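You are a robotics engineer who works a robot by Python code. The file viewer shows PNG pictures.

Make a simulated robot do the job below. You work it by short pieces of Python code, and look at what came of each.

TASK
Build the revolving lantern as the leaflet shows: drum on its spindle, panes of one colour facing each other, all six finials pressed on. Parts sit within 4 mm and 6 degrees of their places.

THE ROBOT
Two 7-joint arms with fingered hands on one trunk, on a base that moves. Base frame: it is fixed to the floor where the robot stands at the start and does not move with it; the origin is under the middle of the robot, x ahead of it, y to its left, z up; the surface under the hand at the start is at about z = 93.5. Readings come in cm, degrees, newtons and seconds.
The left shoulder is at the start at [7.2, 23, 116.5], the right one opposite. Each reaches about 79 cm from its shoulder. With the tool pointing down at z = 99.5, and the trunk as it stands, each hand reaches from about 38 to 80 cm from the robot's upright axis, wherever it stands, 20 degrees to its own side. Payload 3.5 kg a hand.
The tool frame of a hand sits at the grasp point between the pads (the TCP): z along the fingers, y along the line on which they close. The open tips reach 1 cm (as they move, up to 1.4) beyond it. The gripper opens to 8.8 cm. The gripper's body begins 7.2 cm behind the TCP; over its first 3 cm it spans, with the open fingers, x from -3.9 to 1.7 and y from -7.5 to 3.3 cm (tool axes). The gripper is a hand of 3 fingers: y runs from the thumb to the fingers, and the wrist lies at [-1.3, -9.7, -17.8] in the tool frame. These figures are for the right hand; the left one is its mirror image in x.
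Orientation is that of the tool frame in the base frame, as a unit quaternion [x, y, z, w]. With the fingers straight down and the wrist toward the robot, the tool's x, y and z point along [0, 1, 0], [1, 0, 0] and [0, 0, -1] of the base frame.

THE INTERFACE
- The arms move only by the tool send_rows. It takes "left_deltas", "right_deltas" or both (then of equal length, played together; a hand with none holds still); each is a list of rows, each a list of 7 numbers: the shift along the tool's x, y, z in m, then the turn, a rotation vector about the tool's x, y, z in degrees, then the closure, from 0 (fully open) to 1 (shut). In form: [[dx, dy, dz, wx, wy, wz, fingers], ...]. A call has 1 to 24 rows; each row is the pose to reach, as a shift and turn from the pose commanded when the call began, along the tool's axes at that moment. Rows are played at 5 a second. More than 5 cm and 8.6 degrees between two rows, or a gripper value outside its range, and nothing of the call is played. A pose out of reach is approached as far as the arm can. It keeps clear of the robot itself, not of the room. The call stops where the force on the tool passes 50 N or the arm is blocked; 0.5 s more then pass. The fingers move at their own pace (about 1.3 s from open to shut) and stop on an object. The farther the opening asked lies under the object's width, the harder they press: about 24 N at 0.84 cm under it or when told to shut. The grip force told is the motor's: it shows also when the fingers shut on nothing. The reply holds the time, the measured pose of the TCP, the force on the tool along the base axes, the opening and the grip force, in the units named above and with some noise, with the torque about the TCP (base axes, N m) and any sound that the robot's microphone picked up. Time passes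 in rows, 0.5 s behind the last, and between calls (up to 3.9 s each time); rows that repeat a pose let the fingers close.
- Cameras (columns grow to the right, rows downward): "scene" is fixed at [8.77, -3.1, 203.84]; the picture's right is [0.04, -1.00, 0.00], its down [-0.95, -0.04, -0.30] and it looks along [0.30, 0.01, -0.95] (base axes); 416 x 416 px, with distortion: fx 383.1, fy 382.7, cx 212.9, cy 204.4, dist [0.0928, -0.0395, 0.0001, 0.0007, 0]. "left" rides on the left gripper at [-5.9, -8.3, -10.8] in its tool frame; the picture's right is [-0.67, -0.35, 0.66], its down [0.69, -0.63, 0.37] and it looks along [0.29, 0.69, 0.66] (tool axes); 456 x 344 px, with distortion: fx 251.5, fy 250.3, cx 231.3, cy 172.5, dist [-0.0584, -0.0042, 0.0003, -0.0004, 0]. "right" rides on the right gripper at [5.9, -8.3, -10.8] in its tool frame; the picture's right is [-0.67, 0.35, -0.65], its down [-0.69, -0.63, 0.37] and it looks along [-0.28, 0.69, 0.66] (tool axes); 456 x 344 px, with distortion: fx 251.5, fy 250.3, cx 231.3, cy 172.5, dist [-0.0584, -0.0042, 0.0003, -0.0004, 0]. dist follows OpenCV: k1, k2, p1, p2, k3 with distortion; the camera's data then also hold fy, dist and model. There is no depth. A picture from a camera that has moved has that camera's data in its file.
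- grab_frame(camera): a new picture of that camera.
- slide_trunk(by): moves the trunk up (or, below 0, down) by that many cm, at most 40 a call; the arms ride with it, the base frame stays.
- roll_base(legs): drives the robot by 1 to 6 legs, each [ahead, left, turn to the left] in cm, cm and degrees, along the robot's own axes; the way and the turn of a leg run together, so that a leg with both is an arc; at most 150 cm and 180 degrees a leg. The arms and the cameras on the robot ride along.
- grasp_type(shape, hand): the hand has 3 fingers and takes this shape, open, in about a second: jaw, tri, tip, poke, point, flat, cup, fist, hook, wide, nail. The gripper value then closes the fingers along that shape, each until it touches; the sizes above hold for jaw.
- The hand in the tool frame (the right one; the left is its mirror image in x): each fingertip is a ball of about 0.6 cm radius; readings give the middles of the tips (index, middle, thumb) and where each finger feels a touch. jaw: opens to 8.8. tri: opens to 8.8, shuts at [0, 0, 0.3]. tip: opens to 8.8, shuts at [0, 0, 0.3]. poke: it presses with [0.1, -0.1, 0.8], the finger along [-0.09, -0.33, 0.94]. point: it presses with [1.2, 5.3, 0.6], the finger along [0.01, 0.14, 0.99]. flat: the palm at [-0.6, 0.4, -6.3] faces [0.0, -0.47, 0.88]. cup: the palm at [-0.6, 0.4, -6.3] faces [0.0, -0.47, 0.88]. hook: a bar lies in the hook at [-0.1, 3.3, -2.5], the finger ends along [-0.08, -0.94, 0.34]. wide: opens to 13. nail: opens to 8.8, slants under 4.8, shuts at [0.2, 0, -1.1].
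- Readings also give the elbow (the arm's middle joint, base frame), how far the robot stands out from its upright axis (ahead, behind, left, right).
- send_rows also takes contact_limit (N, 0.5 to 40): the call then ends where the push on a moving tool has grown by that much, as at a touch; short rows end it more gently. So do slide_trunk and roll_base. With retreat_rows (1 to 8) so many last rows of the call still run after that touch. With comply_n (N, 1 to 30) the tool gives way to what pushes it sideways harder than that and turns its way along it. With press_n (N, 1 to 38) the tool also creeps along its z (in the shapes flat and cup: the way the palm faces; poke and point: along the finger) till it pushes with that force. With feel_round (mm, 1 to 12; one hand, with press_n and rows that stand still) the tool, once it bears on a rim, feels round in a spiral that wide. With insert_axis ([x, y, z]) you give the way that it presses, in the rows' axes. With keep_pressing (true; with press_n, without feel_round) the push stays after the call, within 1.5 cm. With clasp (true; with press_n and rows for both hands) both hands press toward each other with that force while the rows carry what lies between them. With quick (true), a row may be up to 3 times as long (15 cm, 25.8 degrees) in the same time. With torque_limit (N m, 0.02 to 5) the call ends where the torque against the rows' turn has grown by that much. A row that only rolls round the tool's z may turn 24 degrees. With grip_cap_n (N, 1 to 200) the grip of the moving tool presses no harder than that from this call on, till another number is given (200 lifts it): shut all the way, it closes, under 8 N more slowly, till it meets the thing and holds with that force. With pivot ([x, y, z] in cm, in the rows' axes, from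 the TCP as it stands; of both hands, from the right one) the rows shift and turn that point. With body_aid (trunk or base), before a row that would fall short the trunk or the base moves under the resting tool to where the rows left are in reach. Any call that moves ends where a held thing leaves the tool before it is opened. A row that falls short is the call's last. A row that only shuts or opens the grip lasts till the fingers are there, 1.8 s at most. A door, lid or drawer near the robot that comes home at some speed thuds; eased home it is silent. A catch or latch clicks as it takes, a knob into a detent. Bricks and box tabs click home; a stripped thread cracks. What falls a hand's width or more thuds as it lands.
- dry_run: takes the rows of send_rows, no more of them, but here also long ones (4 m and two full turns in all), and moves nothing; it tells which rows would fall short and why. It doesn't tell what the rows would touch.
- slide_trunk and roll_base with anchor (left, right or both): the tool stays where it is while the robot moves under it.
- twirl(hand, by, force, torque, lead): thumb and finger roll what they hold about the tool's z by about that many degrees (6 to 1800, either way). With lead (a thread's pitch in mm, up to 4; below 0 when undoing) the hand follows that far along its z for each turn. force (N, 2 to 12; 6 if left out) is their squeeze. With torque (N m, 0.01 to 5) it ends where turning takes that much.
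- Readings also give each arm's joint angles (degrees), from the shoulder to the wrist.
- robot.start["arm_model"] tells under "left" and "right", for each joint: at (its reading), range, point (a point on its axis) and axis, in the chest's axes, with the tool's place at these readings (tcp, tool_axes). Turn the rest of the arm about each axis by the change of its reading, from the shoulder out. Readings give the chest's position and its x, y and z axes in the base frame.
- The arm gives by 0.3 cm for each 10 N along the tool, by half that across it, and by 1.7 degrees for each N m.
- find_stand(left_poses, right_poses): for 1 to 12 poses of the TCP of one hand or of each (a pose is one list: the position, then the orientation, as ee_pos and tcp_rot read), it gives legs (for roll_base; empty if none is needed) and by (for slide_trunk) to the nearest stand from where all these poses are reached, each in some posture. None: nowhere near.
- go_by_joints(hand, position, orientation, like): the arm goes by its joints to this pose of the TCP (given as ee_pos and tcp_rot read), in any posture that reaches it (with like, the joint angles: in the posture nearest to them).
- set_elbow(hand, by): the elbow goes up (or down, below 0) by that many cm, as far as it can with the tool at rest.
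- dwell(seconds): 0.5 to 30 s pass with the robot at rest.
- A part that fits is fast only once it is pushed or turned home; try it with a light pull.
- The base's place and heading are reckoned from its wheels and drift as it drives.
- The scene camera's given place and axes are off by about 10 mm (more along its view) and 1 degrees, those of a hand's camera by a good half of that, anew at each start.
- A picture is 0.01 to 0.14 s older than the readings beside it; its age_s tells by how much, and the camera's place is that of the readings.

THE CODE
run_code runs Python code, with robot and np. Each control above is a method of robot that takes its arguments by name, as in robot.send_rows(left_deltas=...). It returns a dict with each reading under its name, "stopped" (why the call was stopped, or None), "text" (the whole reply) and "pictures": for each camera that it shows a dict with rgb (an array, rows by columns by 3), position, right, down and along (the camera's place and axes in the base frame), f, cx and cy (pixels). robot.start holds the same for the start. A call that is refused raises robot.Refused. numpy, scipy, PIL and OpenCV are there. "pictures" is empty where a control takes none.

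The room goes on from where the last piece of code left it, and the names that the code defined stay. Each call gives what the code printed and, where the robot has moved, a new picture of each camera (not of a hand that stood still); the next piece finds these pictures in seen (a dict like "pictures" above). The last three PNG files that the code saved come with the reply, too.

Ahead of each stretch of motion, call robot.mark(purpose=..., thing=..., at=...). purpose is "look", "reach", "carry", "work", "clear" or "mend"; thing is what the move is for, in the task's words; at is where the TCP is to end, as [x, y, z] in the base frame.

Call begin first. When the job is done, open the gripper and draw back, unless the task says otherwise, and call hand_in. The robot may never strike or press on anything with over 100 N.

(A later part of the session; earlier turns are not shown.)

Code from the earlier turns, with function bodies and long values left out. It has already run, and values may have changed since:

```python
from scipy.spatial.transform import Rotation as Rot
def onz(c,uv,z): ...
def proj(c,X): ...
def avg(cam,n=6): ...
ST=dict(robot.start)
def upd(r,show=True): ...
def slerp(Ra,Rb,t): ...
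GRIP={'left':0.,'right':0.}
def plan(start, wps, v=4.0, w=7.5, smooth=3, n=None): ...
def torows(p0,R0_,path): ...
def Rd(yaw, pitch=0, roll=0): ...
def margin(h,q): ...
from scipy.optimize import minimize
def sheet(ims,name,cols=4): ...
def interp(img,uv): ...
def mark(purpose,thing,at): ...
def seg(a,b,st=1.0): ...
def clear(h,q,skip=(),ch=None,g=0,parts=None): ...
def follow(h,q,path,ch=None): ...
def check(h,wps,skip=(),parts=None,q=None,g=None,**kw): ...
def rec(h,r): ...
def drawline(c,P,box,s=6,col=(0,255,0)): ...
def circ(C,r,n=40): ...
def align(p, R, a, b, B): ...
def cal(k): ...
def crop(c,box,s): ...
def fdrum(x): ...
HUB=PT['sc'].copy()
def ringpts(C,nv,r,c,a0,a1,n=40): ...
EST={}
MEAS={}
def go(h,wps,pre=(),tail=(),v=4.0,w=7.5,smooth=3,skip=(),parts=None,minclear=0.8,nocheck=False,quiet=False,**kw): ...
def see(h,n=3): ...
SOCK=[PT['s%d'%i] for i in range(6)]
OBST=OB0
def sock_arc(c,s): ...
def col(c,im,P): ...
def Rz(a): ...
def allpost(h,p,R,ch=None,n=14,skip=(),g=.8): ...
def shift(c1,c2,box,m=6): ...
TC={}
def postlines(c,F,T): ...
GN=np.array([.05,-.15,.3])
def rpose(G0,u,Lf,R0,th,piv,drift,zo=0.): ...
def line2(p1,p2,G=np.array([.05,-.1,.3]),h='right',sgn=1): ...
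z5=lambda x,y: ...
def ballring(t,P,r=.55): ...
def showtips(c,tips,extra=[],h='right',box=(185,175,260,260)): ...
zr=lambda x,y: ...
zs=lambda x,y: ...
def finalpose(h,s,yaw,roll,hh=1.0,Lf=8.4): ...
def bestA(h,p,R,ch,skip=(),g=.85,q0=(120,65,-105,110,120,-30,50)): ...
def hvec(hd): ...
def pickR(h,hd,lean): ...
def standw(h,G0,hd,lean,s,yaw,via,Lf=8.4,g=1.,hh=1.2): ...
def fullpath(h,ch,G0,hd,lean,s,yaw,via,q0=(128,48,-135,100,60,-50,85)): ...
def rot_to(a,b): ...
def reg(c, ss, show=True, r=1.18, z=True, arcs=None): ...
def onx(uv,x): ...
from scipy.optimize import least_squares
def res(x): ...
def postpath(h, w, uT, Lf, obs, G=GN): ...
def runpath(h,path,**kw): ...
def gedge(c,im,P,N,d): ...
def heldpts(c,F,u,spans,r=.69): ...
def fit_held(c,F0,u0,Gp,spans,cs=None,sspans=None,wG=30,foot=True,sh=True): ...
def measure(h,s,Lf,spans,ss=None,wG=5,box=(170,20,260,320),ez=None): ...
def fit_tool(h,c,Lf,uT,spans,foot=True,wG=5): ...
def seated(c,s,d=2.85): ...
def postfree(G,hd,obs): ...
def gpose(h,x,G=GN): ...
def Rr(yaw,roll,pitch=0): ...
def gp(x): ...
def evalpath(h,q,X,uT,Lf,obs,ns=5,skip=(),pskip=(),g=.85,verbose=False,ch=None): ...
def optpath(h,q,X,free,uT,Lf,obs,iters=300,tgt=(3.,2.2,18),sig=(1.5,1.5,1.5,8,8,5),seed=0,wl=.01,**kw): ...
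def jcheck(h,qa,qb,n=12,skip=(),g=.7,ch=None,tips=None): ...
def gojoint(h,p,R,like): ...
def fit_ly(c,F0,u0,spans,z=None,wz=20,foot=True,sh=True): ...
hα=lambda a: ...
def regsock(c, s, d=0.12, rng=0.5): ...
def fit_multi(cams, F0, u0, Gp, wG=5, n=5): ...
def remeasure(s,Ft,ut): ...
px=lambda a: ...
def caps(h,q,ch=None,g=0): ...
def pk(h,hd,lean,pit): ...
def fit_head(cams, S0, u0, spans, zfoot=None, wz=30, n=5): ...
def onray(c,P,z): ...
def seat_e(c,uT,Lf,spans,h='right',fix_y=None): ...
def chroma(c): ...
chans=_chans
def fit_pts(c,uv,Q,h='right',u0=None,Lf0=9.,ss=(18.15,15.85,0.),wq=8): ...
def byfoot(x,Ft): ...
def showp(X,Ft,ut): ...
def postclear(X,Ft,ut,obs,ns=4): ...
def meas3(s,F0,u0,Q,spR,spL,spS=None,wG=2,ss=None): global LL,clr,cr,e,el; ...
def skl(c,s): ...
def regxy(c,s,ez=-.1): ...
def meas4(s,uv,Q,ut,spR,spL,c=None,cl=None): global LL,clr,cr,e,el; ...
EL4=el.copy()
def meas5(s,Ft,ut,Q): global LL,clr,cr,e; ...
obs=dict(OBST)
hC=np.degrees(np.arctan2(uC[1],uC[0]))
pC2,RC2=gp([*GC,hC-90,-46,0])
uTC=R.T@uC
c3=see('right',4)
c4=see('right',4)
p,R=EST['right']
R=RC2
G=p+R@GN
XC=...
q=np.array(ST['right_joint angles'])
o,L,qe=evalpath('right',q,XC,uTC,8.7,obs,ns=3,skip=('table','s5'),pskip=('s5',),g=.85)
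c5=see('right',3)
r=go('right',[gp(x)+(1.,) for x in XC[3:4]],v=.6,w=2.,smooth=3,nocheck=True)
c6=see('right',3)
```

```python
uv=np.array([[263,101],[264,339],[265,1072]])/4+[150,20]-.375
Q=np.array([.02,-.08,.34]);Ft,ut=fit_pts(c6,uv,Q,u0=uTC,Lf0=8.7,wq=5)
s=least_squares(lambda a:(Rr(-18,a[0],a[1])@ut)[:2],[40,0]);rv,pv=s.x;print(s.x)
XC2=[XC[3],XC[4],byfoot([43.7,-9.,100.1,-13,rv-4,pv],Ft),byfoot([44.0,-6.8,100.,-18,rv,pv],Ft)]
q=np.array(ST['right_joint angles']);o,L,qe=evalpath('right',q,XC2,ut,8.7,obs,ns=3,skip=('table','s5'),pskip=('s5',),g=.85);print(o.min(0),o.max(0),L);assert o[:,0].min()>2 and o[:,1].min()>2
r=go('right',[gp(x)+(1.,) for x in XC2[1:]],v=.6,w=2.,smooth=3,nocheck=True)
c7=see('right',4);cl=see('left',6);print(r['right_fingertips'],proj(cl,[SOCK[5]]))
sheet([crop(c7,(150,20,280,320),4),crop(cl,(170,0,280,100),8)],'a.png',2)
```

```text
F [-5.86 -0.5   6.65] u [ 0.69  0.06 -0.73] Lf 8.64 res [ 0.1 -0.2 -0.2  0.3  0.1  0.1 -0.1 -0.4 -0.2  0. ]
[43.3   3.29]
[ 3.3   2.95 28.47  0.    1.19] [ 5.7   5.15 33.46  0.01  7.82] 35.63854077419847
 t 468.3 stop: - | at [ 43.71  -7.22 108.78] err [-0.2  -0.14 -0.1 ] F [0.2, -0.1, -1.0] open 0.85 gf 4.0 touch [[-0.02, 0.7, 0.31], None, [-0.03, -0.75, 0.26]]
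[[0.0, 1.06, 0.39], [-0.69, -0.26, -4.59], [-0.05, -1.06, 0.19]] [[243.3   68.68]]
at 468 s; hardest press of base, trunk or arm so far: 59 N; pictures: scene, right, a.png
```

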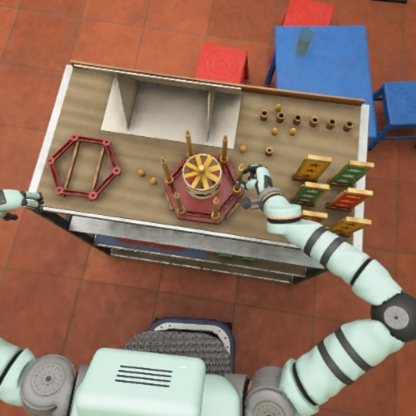

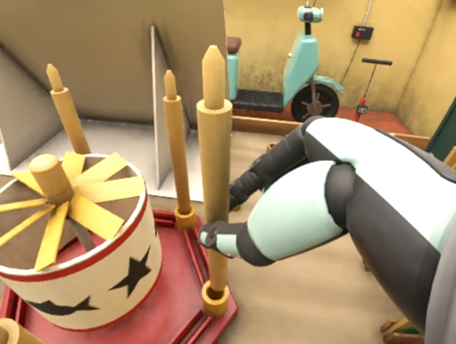

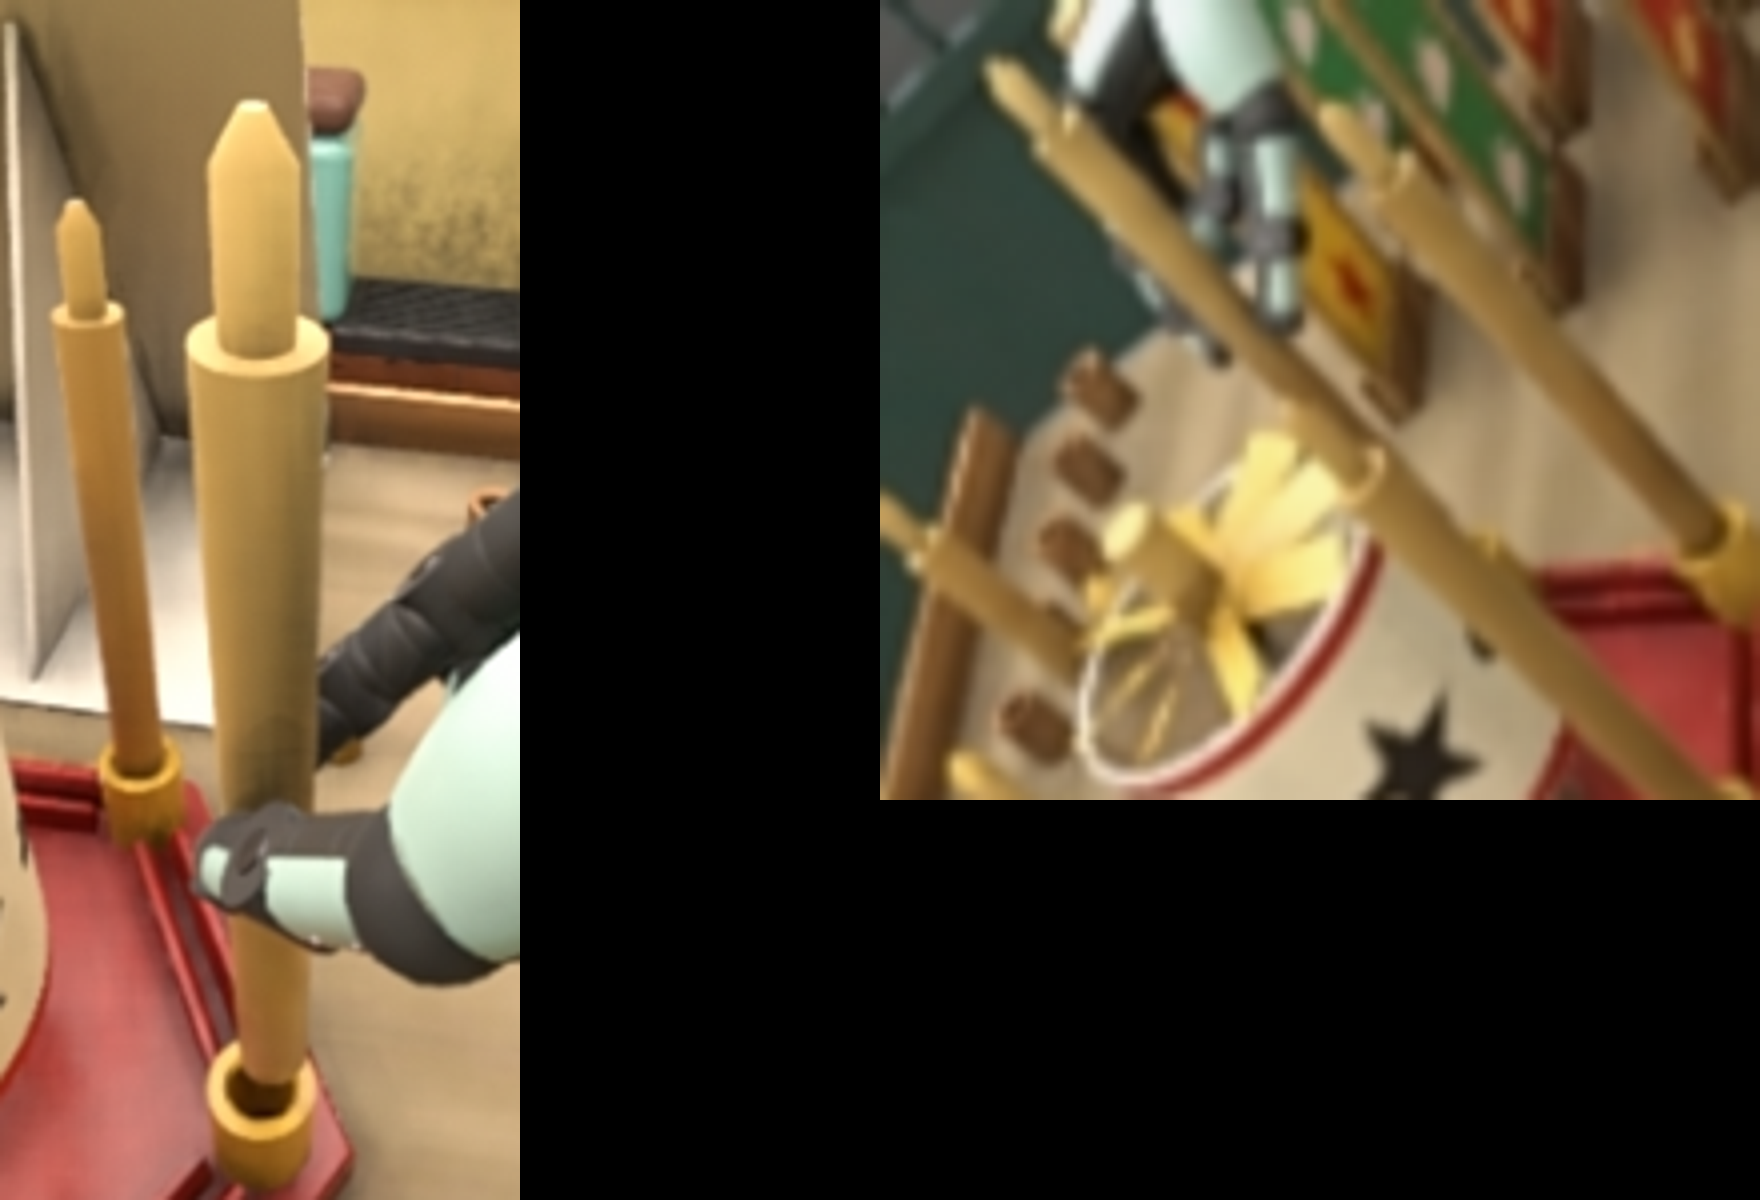

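```python
p,R=MEAS['right'];cr,e=reg(c7,[0,5],arcs=[sock_arc(c7,0),sock_arc(c7,5)]);cr2,e2=regxy(c7,5,e[2]);pe=p-e2
uv=np.array([[253,106],[258,345],[272,1063]])/4+[150,20]-.375;F0,u0=fit_pts(c7,uv,Q,u0=ut,Lf0=8.7,wq=5)
F,u,s_,L=fit_held(cr2,pe+R@F0,R@u0,pe+R@Q,[(.3,4.5,.69),(10,15.5,.69),(16.2,17.2,.4)],wG=5)
print('pts',pe+R@F0-SOCK[5],np.degrees((R@u0)[:2]),'fit',F-SOCK[5],np.degrees(u[:2]))
F=(F+pe+R@F0)/2;u=u+R@u0;u/=np.linalg.norm(u);Ft=R.T@(F-pe);ut=R.T@u
EST['right']=(pe,R);pn,Rn=align(pe,R,F+u*8,F,SOCK[5]+[0,0,.45])
r=go('right',[(pn,Rn,1.)],v=.25,w=.8,smooth=2,nocheck=True)
c8=see('right',4);p,R=MEAS['right'];cr,e2=regxy(c8,5,e[2]);pe=p-e2;F=pe+R@Ft;u=R@ut;print(F-SOCK[5],np.degrees(u[:2]),shift(c7,c8,(197,95,232,130)))
sheet([drawline(cr,postlines(cr,F,F+u*18)+[ringpts(F,u,.66,cr,-80,80)[0],circ(SOCK[5],1.18),circ(SOCK[5],.78)],(190,255,245,320),14)],'a.png',1)
```

```text
reg [-0.07  0.2  -0.04] 30.4
  reg [-0.05  0.17 -0.  ] 18.4
F [-5.91 -0.28  6.62] u [ 0.69  0.03 -0.72] Lf 8.64 res [ 0.1 -0.2 -0.1  0.3  0.   0.1 -0.1 -0.4 -0.1 -0. ]
pts [-0.06 -0.23  1.14] [-0.95  0.64] fit [-0.06 -0.24  1.55] [-2.84  0.51]
 t 469.9 stop: - | at [ 44.07  -6.73 107.91] err [-0.03  0.52 -0.02] F [-0.3, -1.0, 1.0] open 0.86 gf 4.0 touch [[0.02, 0.72, 0.26], None, [0.12, -0.74, 0.31]]
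  reg [-0.04  0.43 -0.  ] 15.3
[0.03 0.08 0.48] [-0.18  0.05] (array([ 2.75, -3.38]), 0.92)
at 470 s; hardest press of base, trunk or arm so far: 59 N; pictures: scene, right, a.png
```

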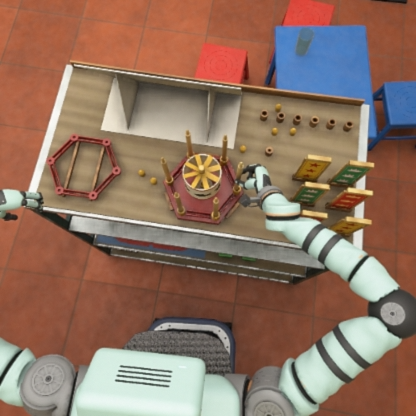

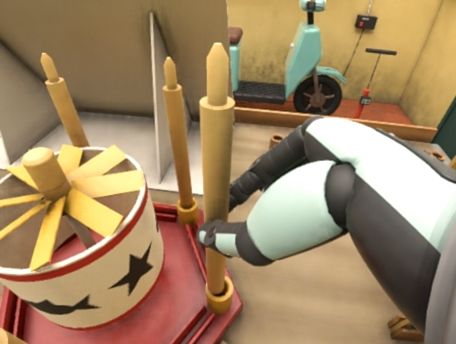

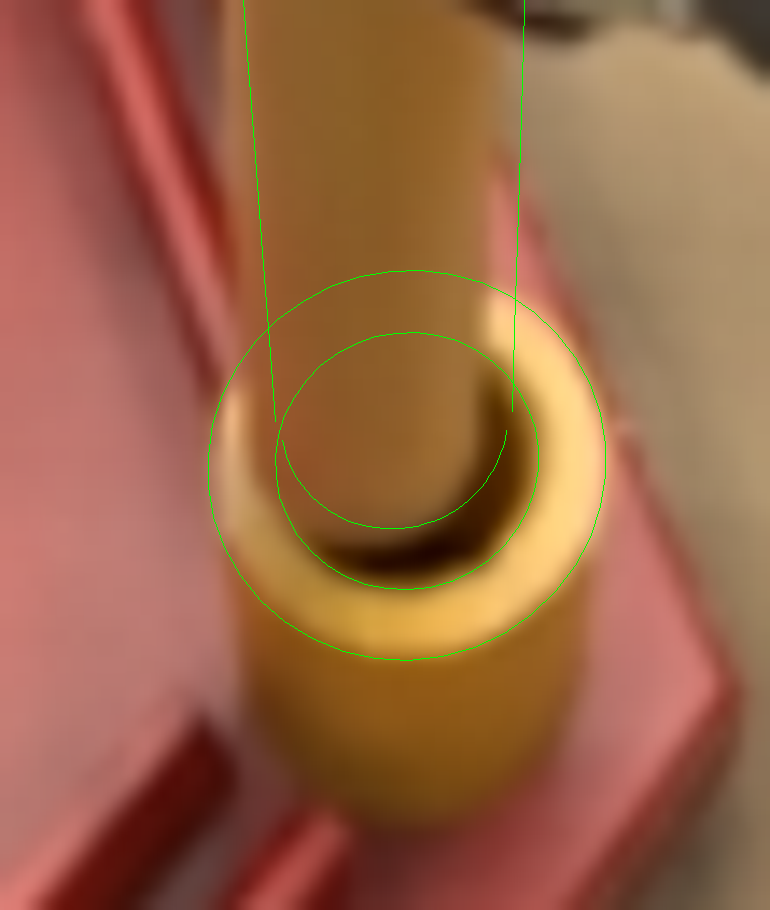

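```python
Fr=onz(cr,np.array([[364/14+190-.46,(545-104)/14+255-.46]]),F[2])[0];d=np.r_[(SOCK[5]-Fr)[:2],0];print(d)
EST['right']=(pe,R)
r=go('right',[(pe+d,R,1.)],v=.15,smooth=1,nocheck=True)
c9=see('right',4);p,R=MEAS['right'];cr,e2=regxy(c9,5,e[2]);pe=p-e2
sheet([drawline(cr,[ringpts(SOCK[5]+[0,0,.45],np.array([0,0,1.]),.66,cr,-110,110)[0],circ(SOCK[5],1.18)],(190,255,245,320),14)],'a.png',1)
```

```text
[ 0.13 -0.24  0.  ]
 t 470.6 stop: - | at [ 44.37  -7.25 108.06] err [0.13 0.15 0.1 ] F [0.4, -0.3, 0.8] open 0.86 gf 3.7 touch [[0.02, 0.7, 0.31], None, [0.07, -0.69, 0.18]]
  reg [0.16 0.1  0.  ] 17.6
at 471 s; hardest press of base, trunk or arm so far: 59 N; pictures: scene, a.png
```

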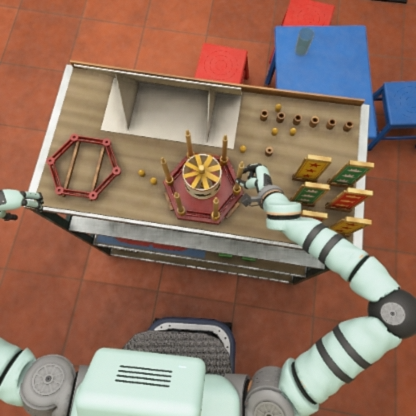

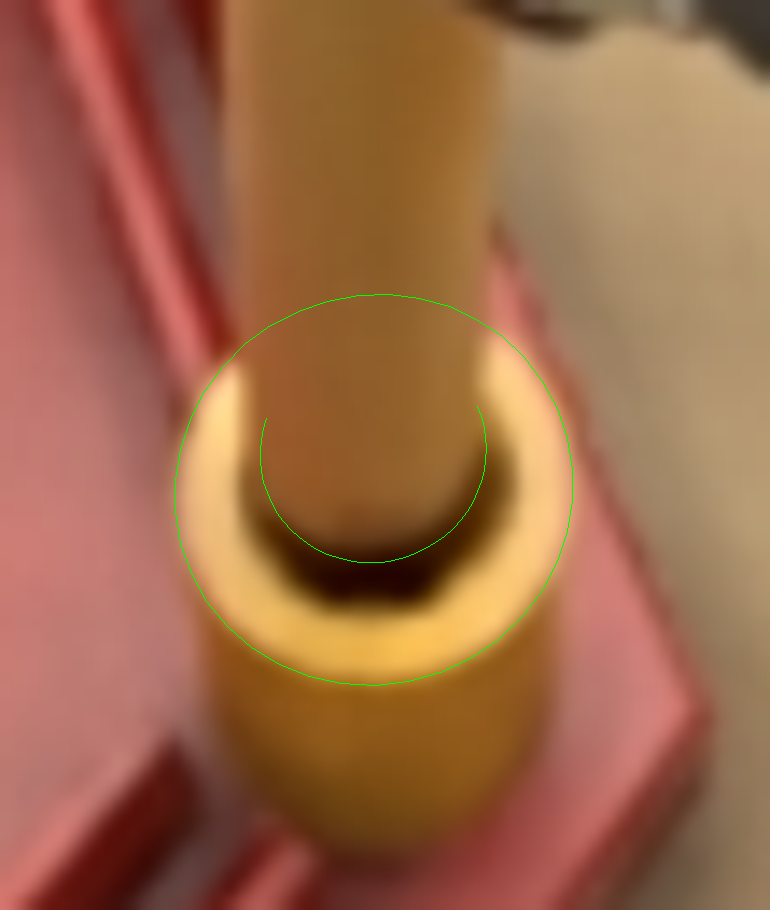

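```python
p,R=EST['right'];z0=MEAS['right'][0][2];d=np.array([-.03,-.04,0])
mark('work','post',p-[0,0,3.3])
r=go('right',[(p+d-[0,0,.4],R,1.,.2),(p+d-[0,0,1.1],R,1.,.18),(p+d-[0,0,2.1],R,1.,.3)],smooth=1,skip=('table','s5'),contact_limit=1.6)
c9=see('right',3);print('went',z0-MEAS['right'][0][2])
sheet([crop(c9,(150,20,280,340),3)],'a.png',1)
```

```text
plan 10 rows, clear (np.float64(2.8), 'wrist', 'R1') margin 34 dq 1
 t 473.1 stop: - | at [ 44.37  -7.24 106.  ] err [0.12 0.15 0.1 ] F [-0.3, -0.7, -0.4] open 0.86 gf 4.1 touch [[0.01, 0.76, 0.36], None, [-0.05, -0.73, 0.28]]
went 2.062032077500902
at 473 s; hardest press of base, trunk or arm so far: 59 N; pictures: scene, right, a.png
```

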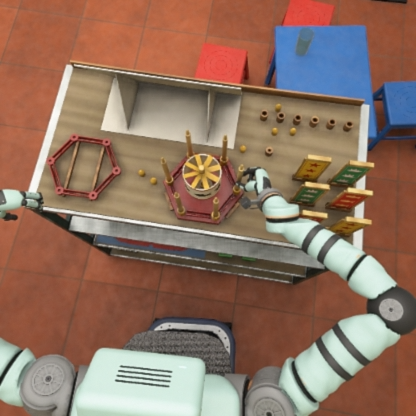

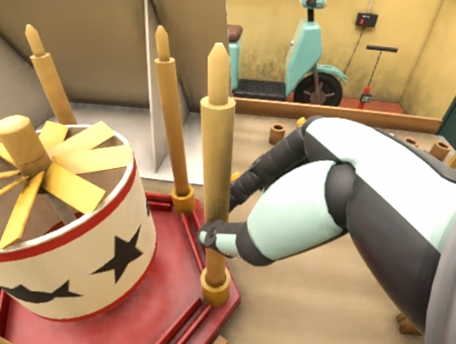

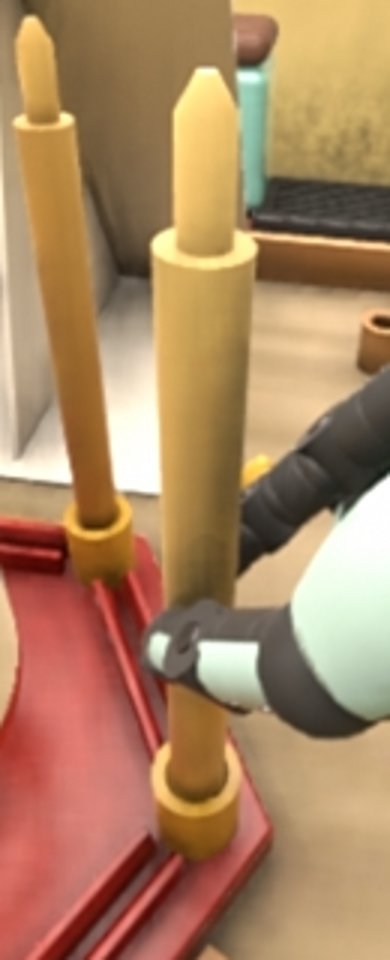

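```python
p,R=EST['right'];z1=MEAS['right'][0][2]
r=go('right',[(p-[0,0,1.35],R,1.)],v=.3,smooth=1,skip=('table','s5'),contact_limit=1.6)
print('depth',z0-MEAS['right'][0][2]-.55)
p,R=EST['right'];mark('clear','post',p)
r=go('right',[(p,R,.85)],tail=(.72,.66,.66),smooth=1,nocheck=True)
OBST['q5']=seg(SOCK[5],SOCK[5]+[0,0,15.5])
cl=see('left',6);cl['position']=cl['position']-EL4;c=see('right',4);cr,e=reg(c,[0,5],arcs=[sock_arc(c,0),sock_arc(c,5)])
sheet([drawline(cl,sum([seated(cl,k,2.6) for k in range(6)],[]),(150,0,295,150),6),drawline(cr,sum([seated(cr,k,2.6) for k in (0,1,5)],[]),(0,0,260,330),3)],'a.png',2)
# where the right hand can wait and watch the lantern's top
q=np.array(ST['right_joint angles']);dz=R[:,2].copy();dz[2]=0;dz/=np.linalg.norm(dz);pb=p-dz*4+[0,0,3]
for x in([38,-17,122,25,20,0],[36,-18,122,40,0,0],[36,-17,121,15,35,0]):
    p2,R2=gp(x);qe,cl_,er=check('right',[(pb,R,.66),(p2,R2,.6)],skip=('table','q5'))
    cam=dict(TC['right']);o=p2+R2@cam['position'];cc=dict(cam,position=o,right=R2@cam['right'],down=R2@cam['down'],along=R2@cam['along'],rgb=c['rgb']);print(o,proj(cc,[SOCK[k]+[0,0,15] for k in range(6)]).round())
```

```text
plan 5 rows, clear (np.float64(2.4), 'wrist', 'R1') margin 34 dq 1
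 t 474.6 stop: stopped in row 5 (right hand): the force on the tool changed by as much as  | at [ 44.31  -7.28 105.06] err [0.01 0.05 0.48] F [-0.7, 0.7, -2.4] open 0.82 gf 5.0 touch [[-0.02, 0.76, 0.27], None, [-0.11, -0.66, 0.33]]
depth 2.452229606066365
 t 476.7 stop: - | at [ 44.31  -7.31 105.11] err [0.05 0.03 0.1 ] F [-0.2, -0.7, -0.2] open 2.76 gf 0.0 touch None
  reg [0.04 0.09 0.02] 25.1
check right rows 10 ikerr 0.01 margin 8 dq 24 clear (np.float64(1.4), 'wrist', 'R1') q [ 130.   83. -101.   83.  156.  -77.   26.] elbow [  6. -37. 131.]
[ 30.04 -19.22 134.5 ] [[210. 113.]
 [175.  68.]
 [103.  48.]
 [ 40.  74.]
 [ 68. 138.]
 [172. 155.]]
check right rows 13 ikerr 0.01 margin 16 dq 20 clear (np.float64(1.4), 'wrist', 'R1') q [ 136.   85. -103.   91.  148.  -79.   14.] elbow [  5. -37. 132.]
[ 26.19 -18.99 133.28] [[239. 111.]
 [224.  57.]
 [171.   9.]
 [110.   4.]
 [115.  73.]
 [196. 131.]]
check right rows 8 ikerr 0.01 margin 6 dq 27 clear (np.float64(1.4), 'wrist', 'R1') q [ 128.   92. -102.   93.  158.  -66.   34.] elbow [  3. -40. 129.]
[ 28.63 -20.97 133.42] [[205. 115.]
 [160.  87.]
 [ 91.  89.]
 [ 42. 126.]
 [ 83. 172.]
 [182. 161.]]
at 477 s; hardest press of base, trunk or arm so far: 59 N; pictures: scene, right, a.png
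```

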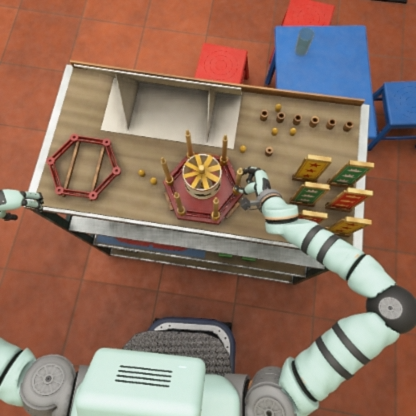

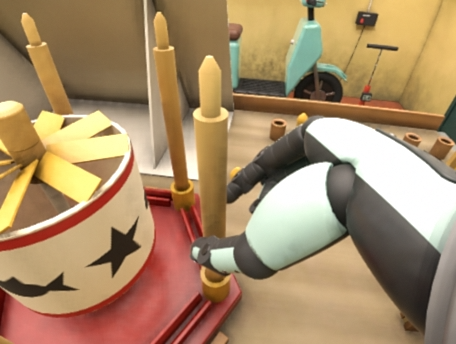

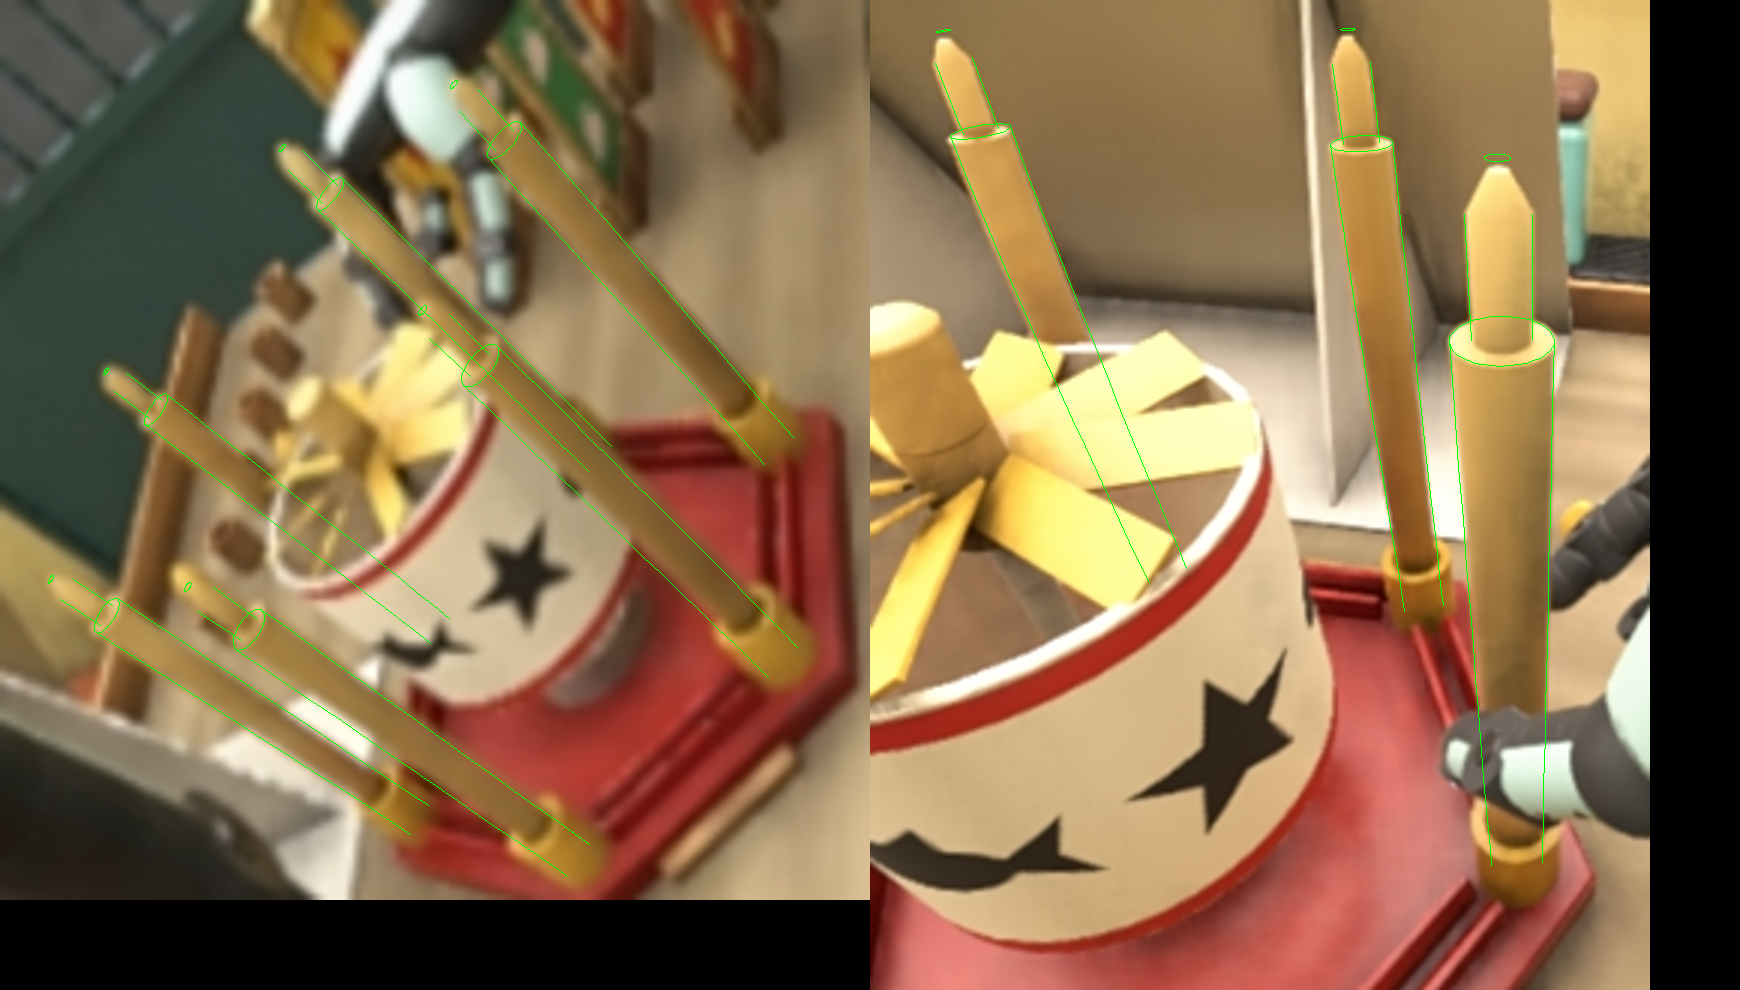

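```python
RC_=np.array([49.6,39.0]);hole=lambda k,c=RC_,a=-95.6:c+10*hvec(a+60*k)[:2]
print([hole(k).round(2) for k in range(6)],[SOCK[k][:2] for k in range(6)])
cl0=see('left',4);cs=cal('S');cs['rgb']=avg('scene',6)['rgb']
def ringlines(c0,a,z): return [circ(np.r_[hole(k,c0,a),z],r_) for k in range(6) for r_ in(.45,1.2)]
sheet([drawline(cl0,ringlines(RC_,-95.6,96.7),(180,200,300,344),6),drawline(cs,ringlines(RC_,-95.6,96.7),(40,125,130,210),10)],'a.png',2)
ql=np.array(ST['left_joint angles']);print(ql,EST['left'],ST['left_shape'],GRIP)
Gr=np.r_[RC_-8.66*hvec(-5.6)[:2],96.3];print(Gr)
for pit in(0,):
  Rg=Rd(-5.6,pit);o=allpost('left',Gr,Rg,n=8,skip=('table',),g=.6);print([(a,b.tolist(),c[1:],d) for a,b,c,d in o[:4]])
  Gp_=np.r_[HUB[:2]-8.66*hvec(-5.6)[:2],112.5];o=allpost('left',Gp_,Rg,n=8,skip=('table',),g=.6);print([(a,b.tolist(),c[1:],d) for a,b,c,d in o[:4]])
qe,_,_=check('left',[(Gr+[0,0,8],Rg,.55),(Gr,Rg,.55),(Gr+[-2,-8,21],Rg,.9),(Gp_+[0,0,5],Rg,.9),(Gp_,Rg,.9)],skip=('table',))
```

```text
[array([48.62, 29.05]), array([57.73, 33.18]), array([58.71, 43.13]), array([50.58, 48.95]), array([41.47, 44.82]), array([40.49, 34.87])] [array([53.16, -2.9 ]), array([54.14,  7.03]), array([46.04, 12.85]), array([36.94,  8.74]), array([35.95, -1.2 ]), array([44.06, -7.01])]
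[  76.3   88.7  -21.8   94.1  162.1 -118.    17.7] (array([ 27.98,  40.14, 122.1 ]), array([[ 0.88,  0.47,  0.  ],
       [ 0.47, -0.88, -0.  ],
       [ 0.  ,  0.01, -1.  ]])) jaw {'left': 0.55, 'right': 0.66}
[40.98 39.85 96.3 ]
[(np.float64(7.4), [103.0, 84.0, -103.0, 106.0, 86.0, -48.0, 62.0], ('body', 'edge'), 38), (np.float64(7.4), [109.0, 83.0, -112.0, 106.0, -117.0, 44.0, -141.0], ('body', 'edge'), 31)]
[(np.float64(4.5), [148.0, 33.0, -117.0, 91.0, 123.0, -61.0, 93.0], ('body', 'q3'), 22), (np.float64(0.6), [90.0, 13.0, -31.0, 90.0, 143.0, 162.0, 163.0], ('body', 'q3'), 2)]
check left rows 26 ikerr 0.02 margin 5 dq 9 clear (np.float64(2.1), 'fing2', 'q3') q [ 109.   32.  -62.   91.  106. -116.  113.] elbow [ 22.  33. 123.]
at 477 s; hardest press of base, trunk or arm so far: 59 N; pictures: a.png
```

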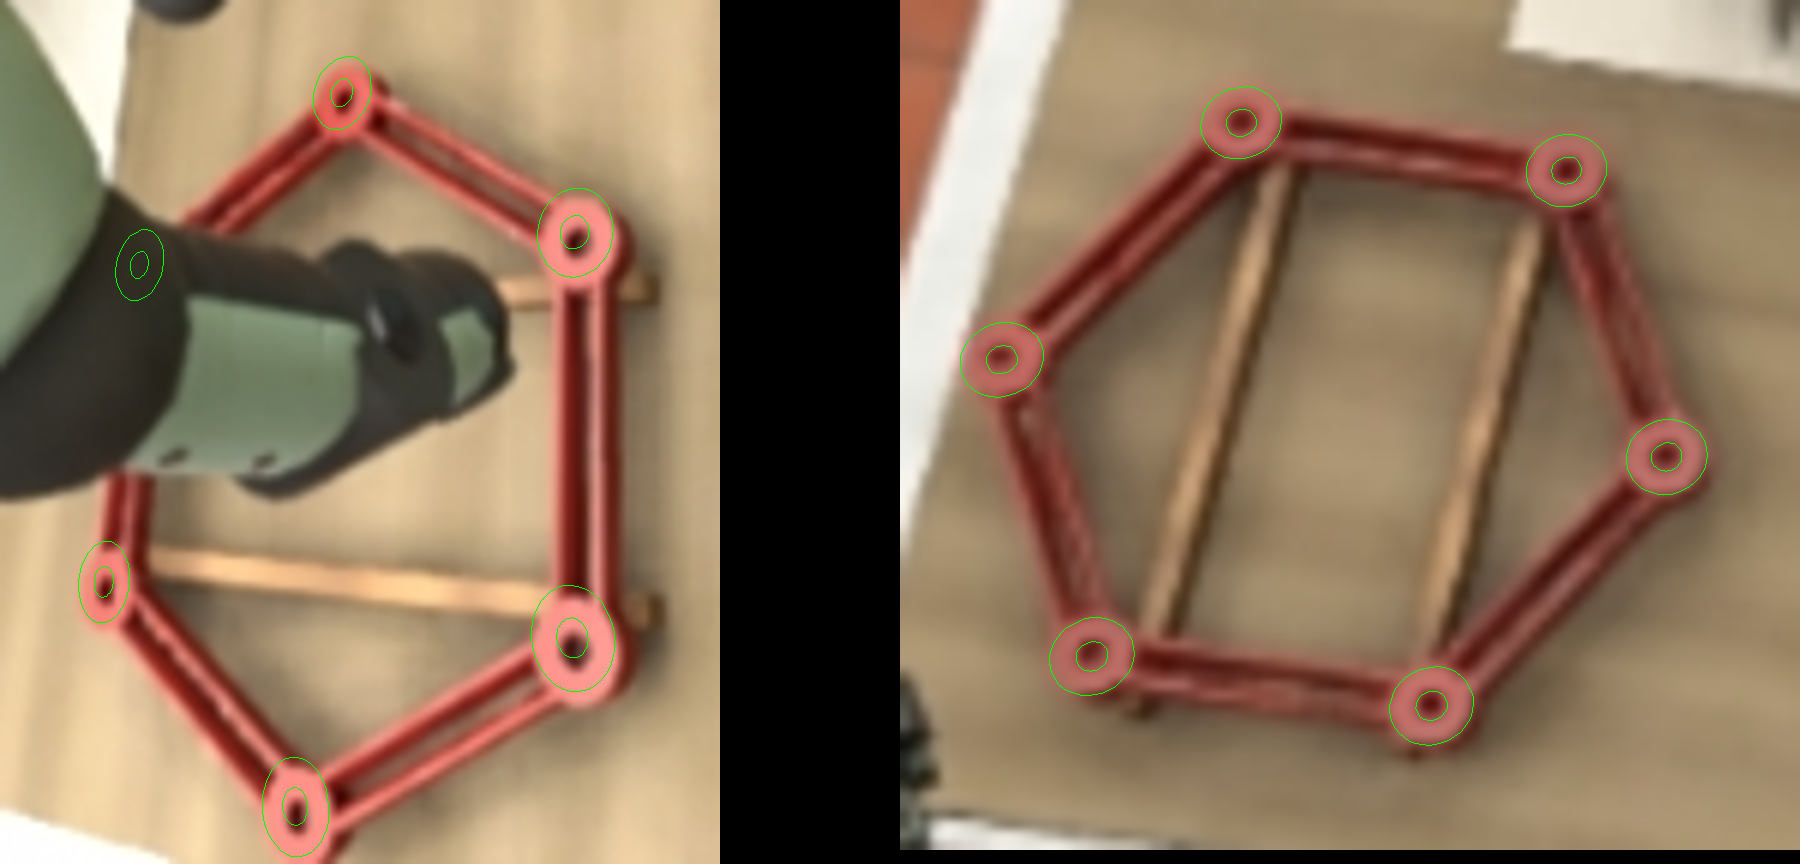

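```python
def go2(W,v=4.,w=7.5,smooth=3,skip=(),minclear=.8,nocheck=False,**kw):
    paths={h:plan((*EST[h],GRIP[h]),W[h],v,w,smooth) for h in W};n=max(len(x) for x in paths.values())
    for h in W:
        paths[h]=plan((*EST[h],GRIP[h]),W[h],v,w,smooth,n=n) if len(paths[h])<n and kw.pop('stretch',True) else paths[h]
        paths[h]+=[paths[h][-1]]*(n-len(paths[h]))
        if not nocheck:
            q=np.array(ST[h+'_joint angles']);f=follow(h,q,paths[h]);cl=min((clear(h,a,skip,g=gg) for a,e,gg in f),key=lambda x:x[0]);mg=min(margin(h,a) for a,_,_ in f[2:]);er=max(e for _,e,_ in f)
            dq=max(np.abs(b[0]-a[0]).max() for a,b in zip([(q,)]+f[:-1],f));print(h,'plan',n,cl,'margin %.0f dq %.0f'%(mg,dq));assert cl[0]>=minclear and er<.15 and dq<22 and mg>2.5
    cur={h:EST[h] for h in W};off={h:EST[h][0]-MEAS[h][0] for h in W};nc=int(np.ceil(n/24));m=int(np.ceil(n/nc))
    for i in range(0,n,m):
        r=upd(robot.send_rows(**{h+'_deltas':torows(*cur[h],paths[h][i:i+m]) for h in W},**kw))
        for h in W: cur[h]=paths[h][i:i+m][-1][:2];GRIP[h]=paths[h][i:i+m][-1][2]
        if r['stopped']: break
    for h in W:
        p,R=rec(h,r);MEAS[h]=(p,R);p0,R0_=cur[h]
        EST[h]=(p+.6*off[h],R) if r['stopped'] or np.linalg.norm(p-p0)>.8 else (p0+.35*(p-p0),slerp(R0_,R,.5))
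        print(' ',h,'t',r['time'],r['stopped'],'at',p,'err',p-W[h][-1][0],'q',np.round(r[h+'_joint angles']))
    return r
p,R=EST['right'];dz=R[:,2].copy();dz[2]=0;dz/=np.linalg.norm(dz)
p2,R2=gp([38,-18,122,12,12,0]);Rg=Rd(-5.6)
mark('reach','top ring',Gr)
r=go2({'right':[(p-dz*1.5+[0,0,2.5],R,.66,1.3),(p-dz*4.5+[0,0,7],R,.66),(p2,R2,.6)],'left':[(Gr+[-3,0,14],Rd(-15),.55),(Gr+[0,0,4.5],Rg,.55)]},v=3.5,w=6.5,skip=('table','q5'),minclear=1.2)
cl1=see('left',4);c=see('right',4)
sheet([drawline(cl1,ringlines(RC_,-95.6,96.7),(0,0,456,344),3)],'a.png',1)
```

```text
right plan 13 (np.float64(2.2), 'wrist', 'R1') margin 24 dq 14
left plan 13 (np.float64(6.5), 'thumb2', 'edge') margin 16 dq 7
  right t 479.9 None at [ 38.16 -18.07 122.33] err [-0.01  0.01  0.04] q [ 139.   85. -106.   92.  139.  -75.   45.]
  left t 479.9 None at [ 40.98  39.81 100.58] err [ 0.   -0.03 -0.22] q [ 60.  77. -36. 105.  93. -84.  60.]
at 480 s; hardest press of base, trunk or arm so far: 59 N; pictures: scene, right, left, a.png
```

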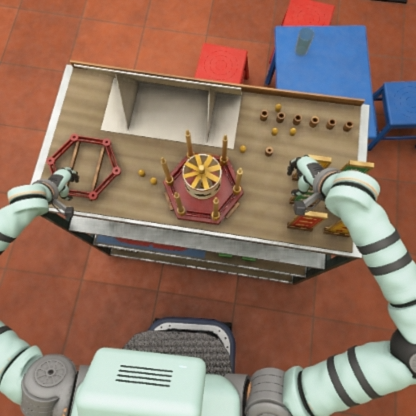

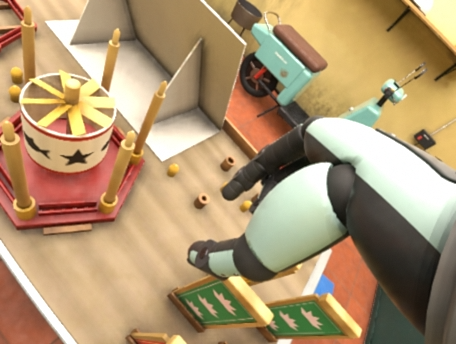

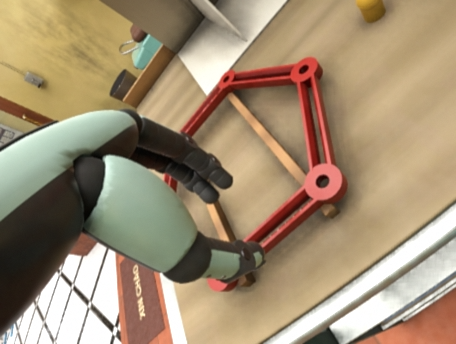

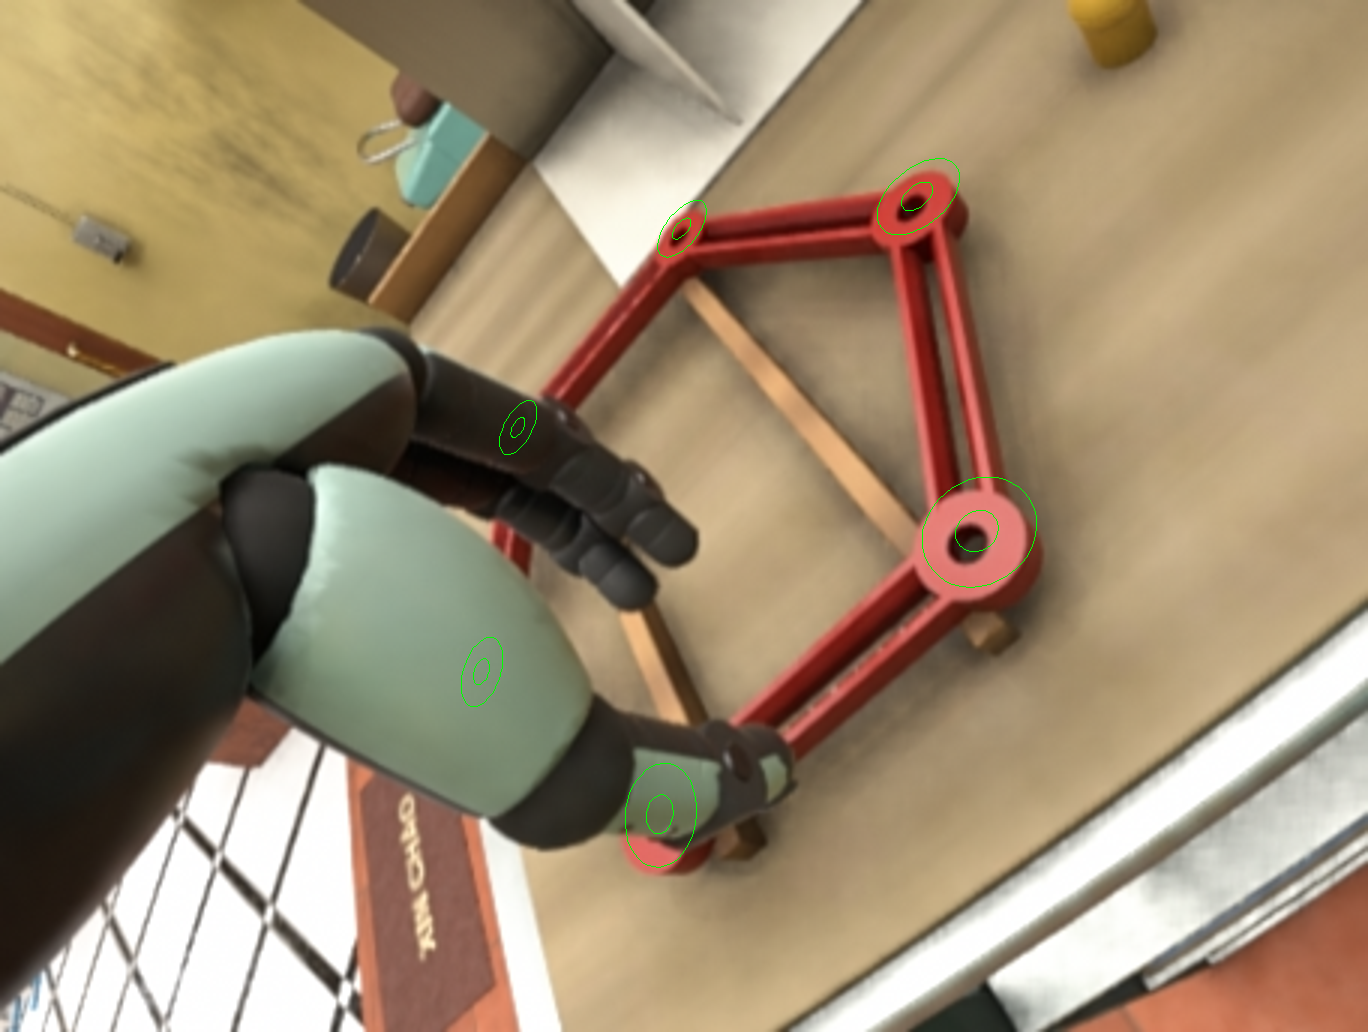

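```python
HL=np.array([10*hvec(60*k) for k in range(6)]);th_=np.linspace(0,2*np.pi,28,endpoint=False);UU=np.c_[np.cos(th_),np.sin(th_),0*th_]
def fit_ring(cams,T0,R0,dof=6,rb=1.2,rh=.44,d0=.2,n=3,wt=0):
    # cams: (cam,[corners],weight); ring frame: top face, corner k at 10*hvec(60k)
    ims=[chans(c[0]) for c in cams]
    def pose(x):
        x=np.r_[x,np.zeros(6-len(x))];return T0+x[:3],Rot.from_rotvec([x[4]/10,x[5]/10,x[3]/10]).as_matrix()@R0
    def f(x,d):
        T,R=pose(x);s=0
        for (c,ks,w),im in zip(cams,ims):
            for k in ks:
                Cc=T+R@HL[k];U=UU@R.T;dd=d*max(1,np.linalg.norm(Cc-c['position'])/25)
                for rr,sg in((rb,1),(rh,-1)):
                    g=sg*(interp(im[1],proj(c,Cc+U*(rr-dd)))-interp(im[1],proj(c,Cc+U*(rr+dd))));g2=np.linalg.norm(col(c,im,Cc+U*(rr-dd))-col(c,im,Cc+U*(rr+dd)),axis=1)
                    s+=w*np.sqrt((np.clip(g,0,None) if sg<0 else g2)+.5).mean()
        return -s+wt*np.sum(np.array(x[4:])**2)
    best=None;rng=np.random.default_rng(1)
    for i in range(n):
        x=rng.normal(0,.12,dof)*(i>0)
        for d in(d0,.07):
            s=minimize(f,x,args=(d,),method='Nelder-Mead',options=dict(initial_simplex=np.r_[[x],x+np.eye(dof)*d],xatol=4e-3,fatol=2e-3,maxfev=450));x=s.x
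        if best is None or s.fun<best.fun: best=s
    T,R=pose(best.x);e=Rot.from_matrix(R).as_euler('zyx',degrees=True);return T,R,-best.fun
def rlines(T,R,rb=1.2,rh=.44): return [np.r_[T+(HL[k]+UU*r_)@R.T,T+(HL[k]+UU[:1]*r_)@R.T] for k in range(6) for r_ in(rb,rh)]
def rdesc(T,R): return T.round(2),'yaw %.2f'%np.degrees(np.arctan2(R[1,0],R[0,0])),'tilt',np.degrees(R[:2,2]).round(2)
# corner k at heading -35.6+60k as the sockets
Tg,Rg_,s=fit_ring([(cl1,[4,5,0],1)],np.r_[RC_+[0,.25],96.7],Rz(-35.6),dof=4);print(rdesc(Tg,Rg_),s)
def rail(T,R,k,off,dz): a=T+R@HL[k];b=T+R@HL[(k+1)%6];n=R@hvec(60*k+30);return seg(a+(b-a)*.15+n*off+R[:,2]*dz,a+(b-a)*.85+n*off+R[:,2]*dz)
sheet([drawline(cl1,rlines(Tg,Rg_)+[rail(Tg,Rg_,k,o,0) for k in(3,4,5) for o in(-.7,.7)],(200,40,370,290),5),crop(cl1,(240,150,360,270),9)],'a.png',2)
```

```text
(array([49.64, 39.32, 96.57]), 'yaw -35.65', 'tilt', array([0., 0.])) 39.11304457687528
at 480 s; hardest press of base, trunk or arm so far: 59 N; pictures: none, as the robot has not moved
```

```python
drawline(cl1,rlines(Tg,Rg_)+[rail(Tg,Rg_,k,o,0) for k in(3,4,5) for o in(-.7,.7)],(200,40,370,290),6).save('a.png');crop(cl1,(235,150,360,270),10).save('b.png')
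```

```text
at 480 s; hardest press of base, trunk or arm so far: 59 N; pictures: a.png, b.png
```

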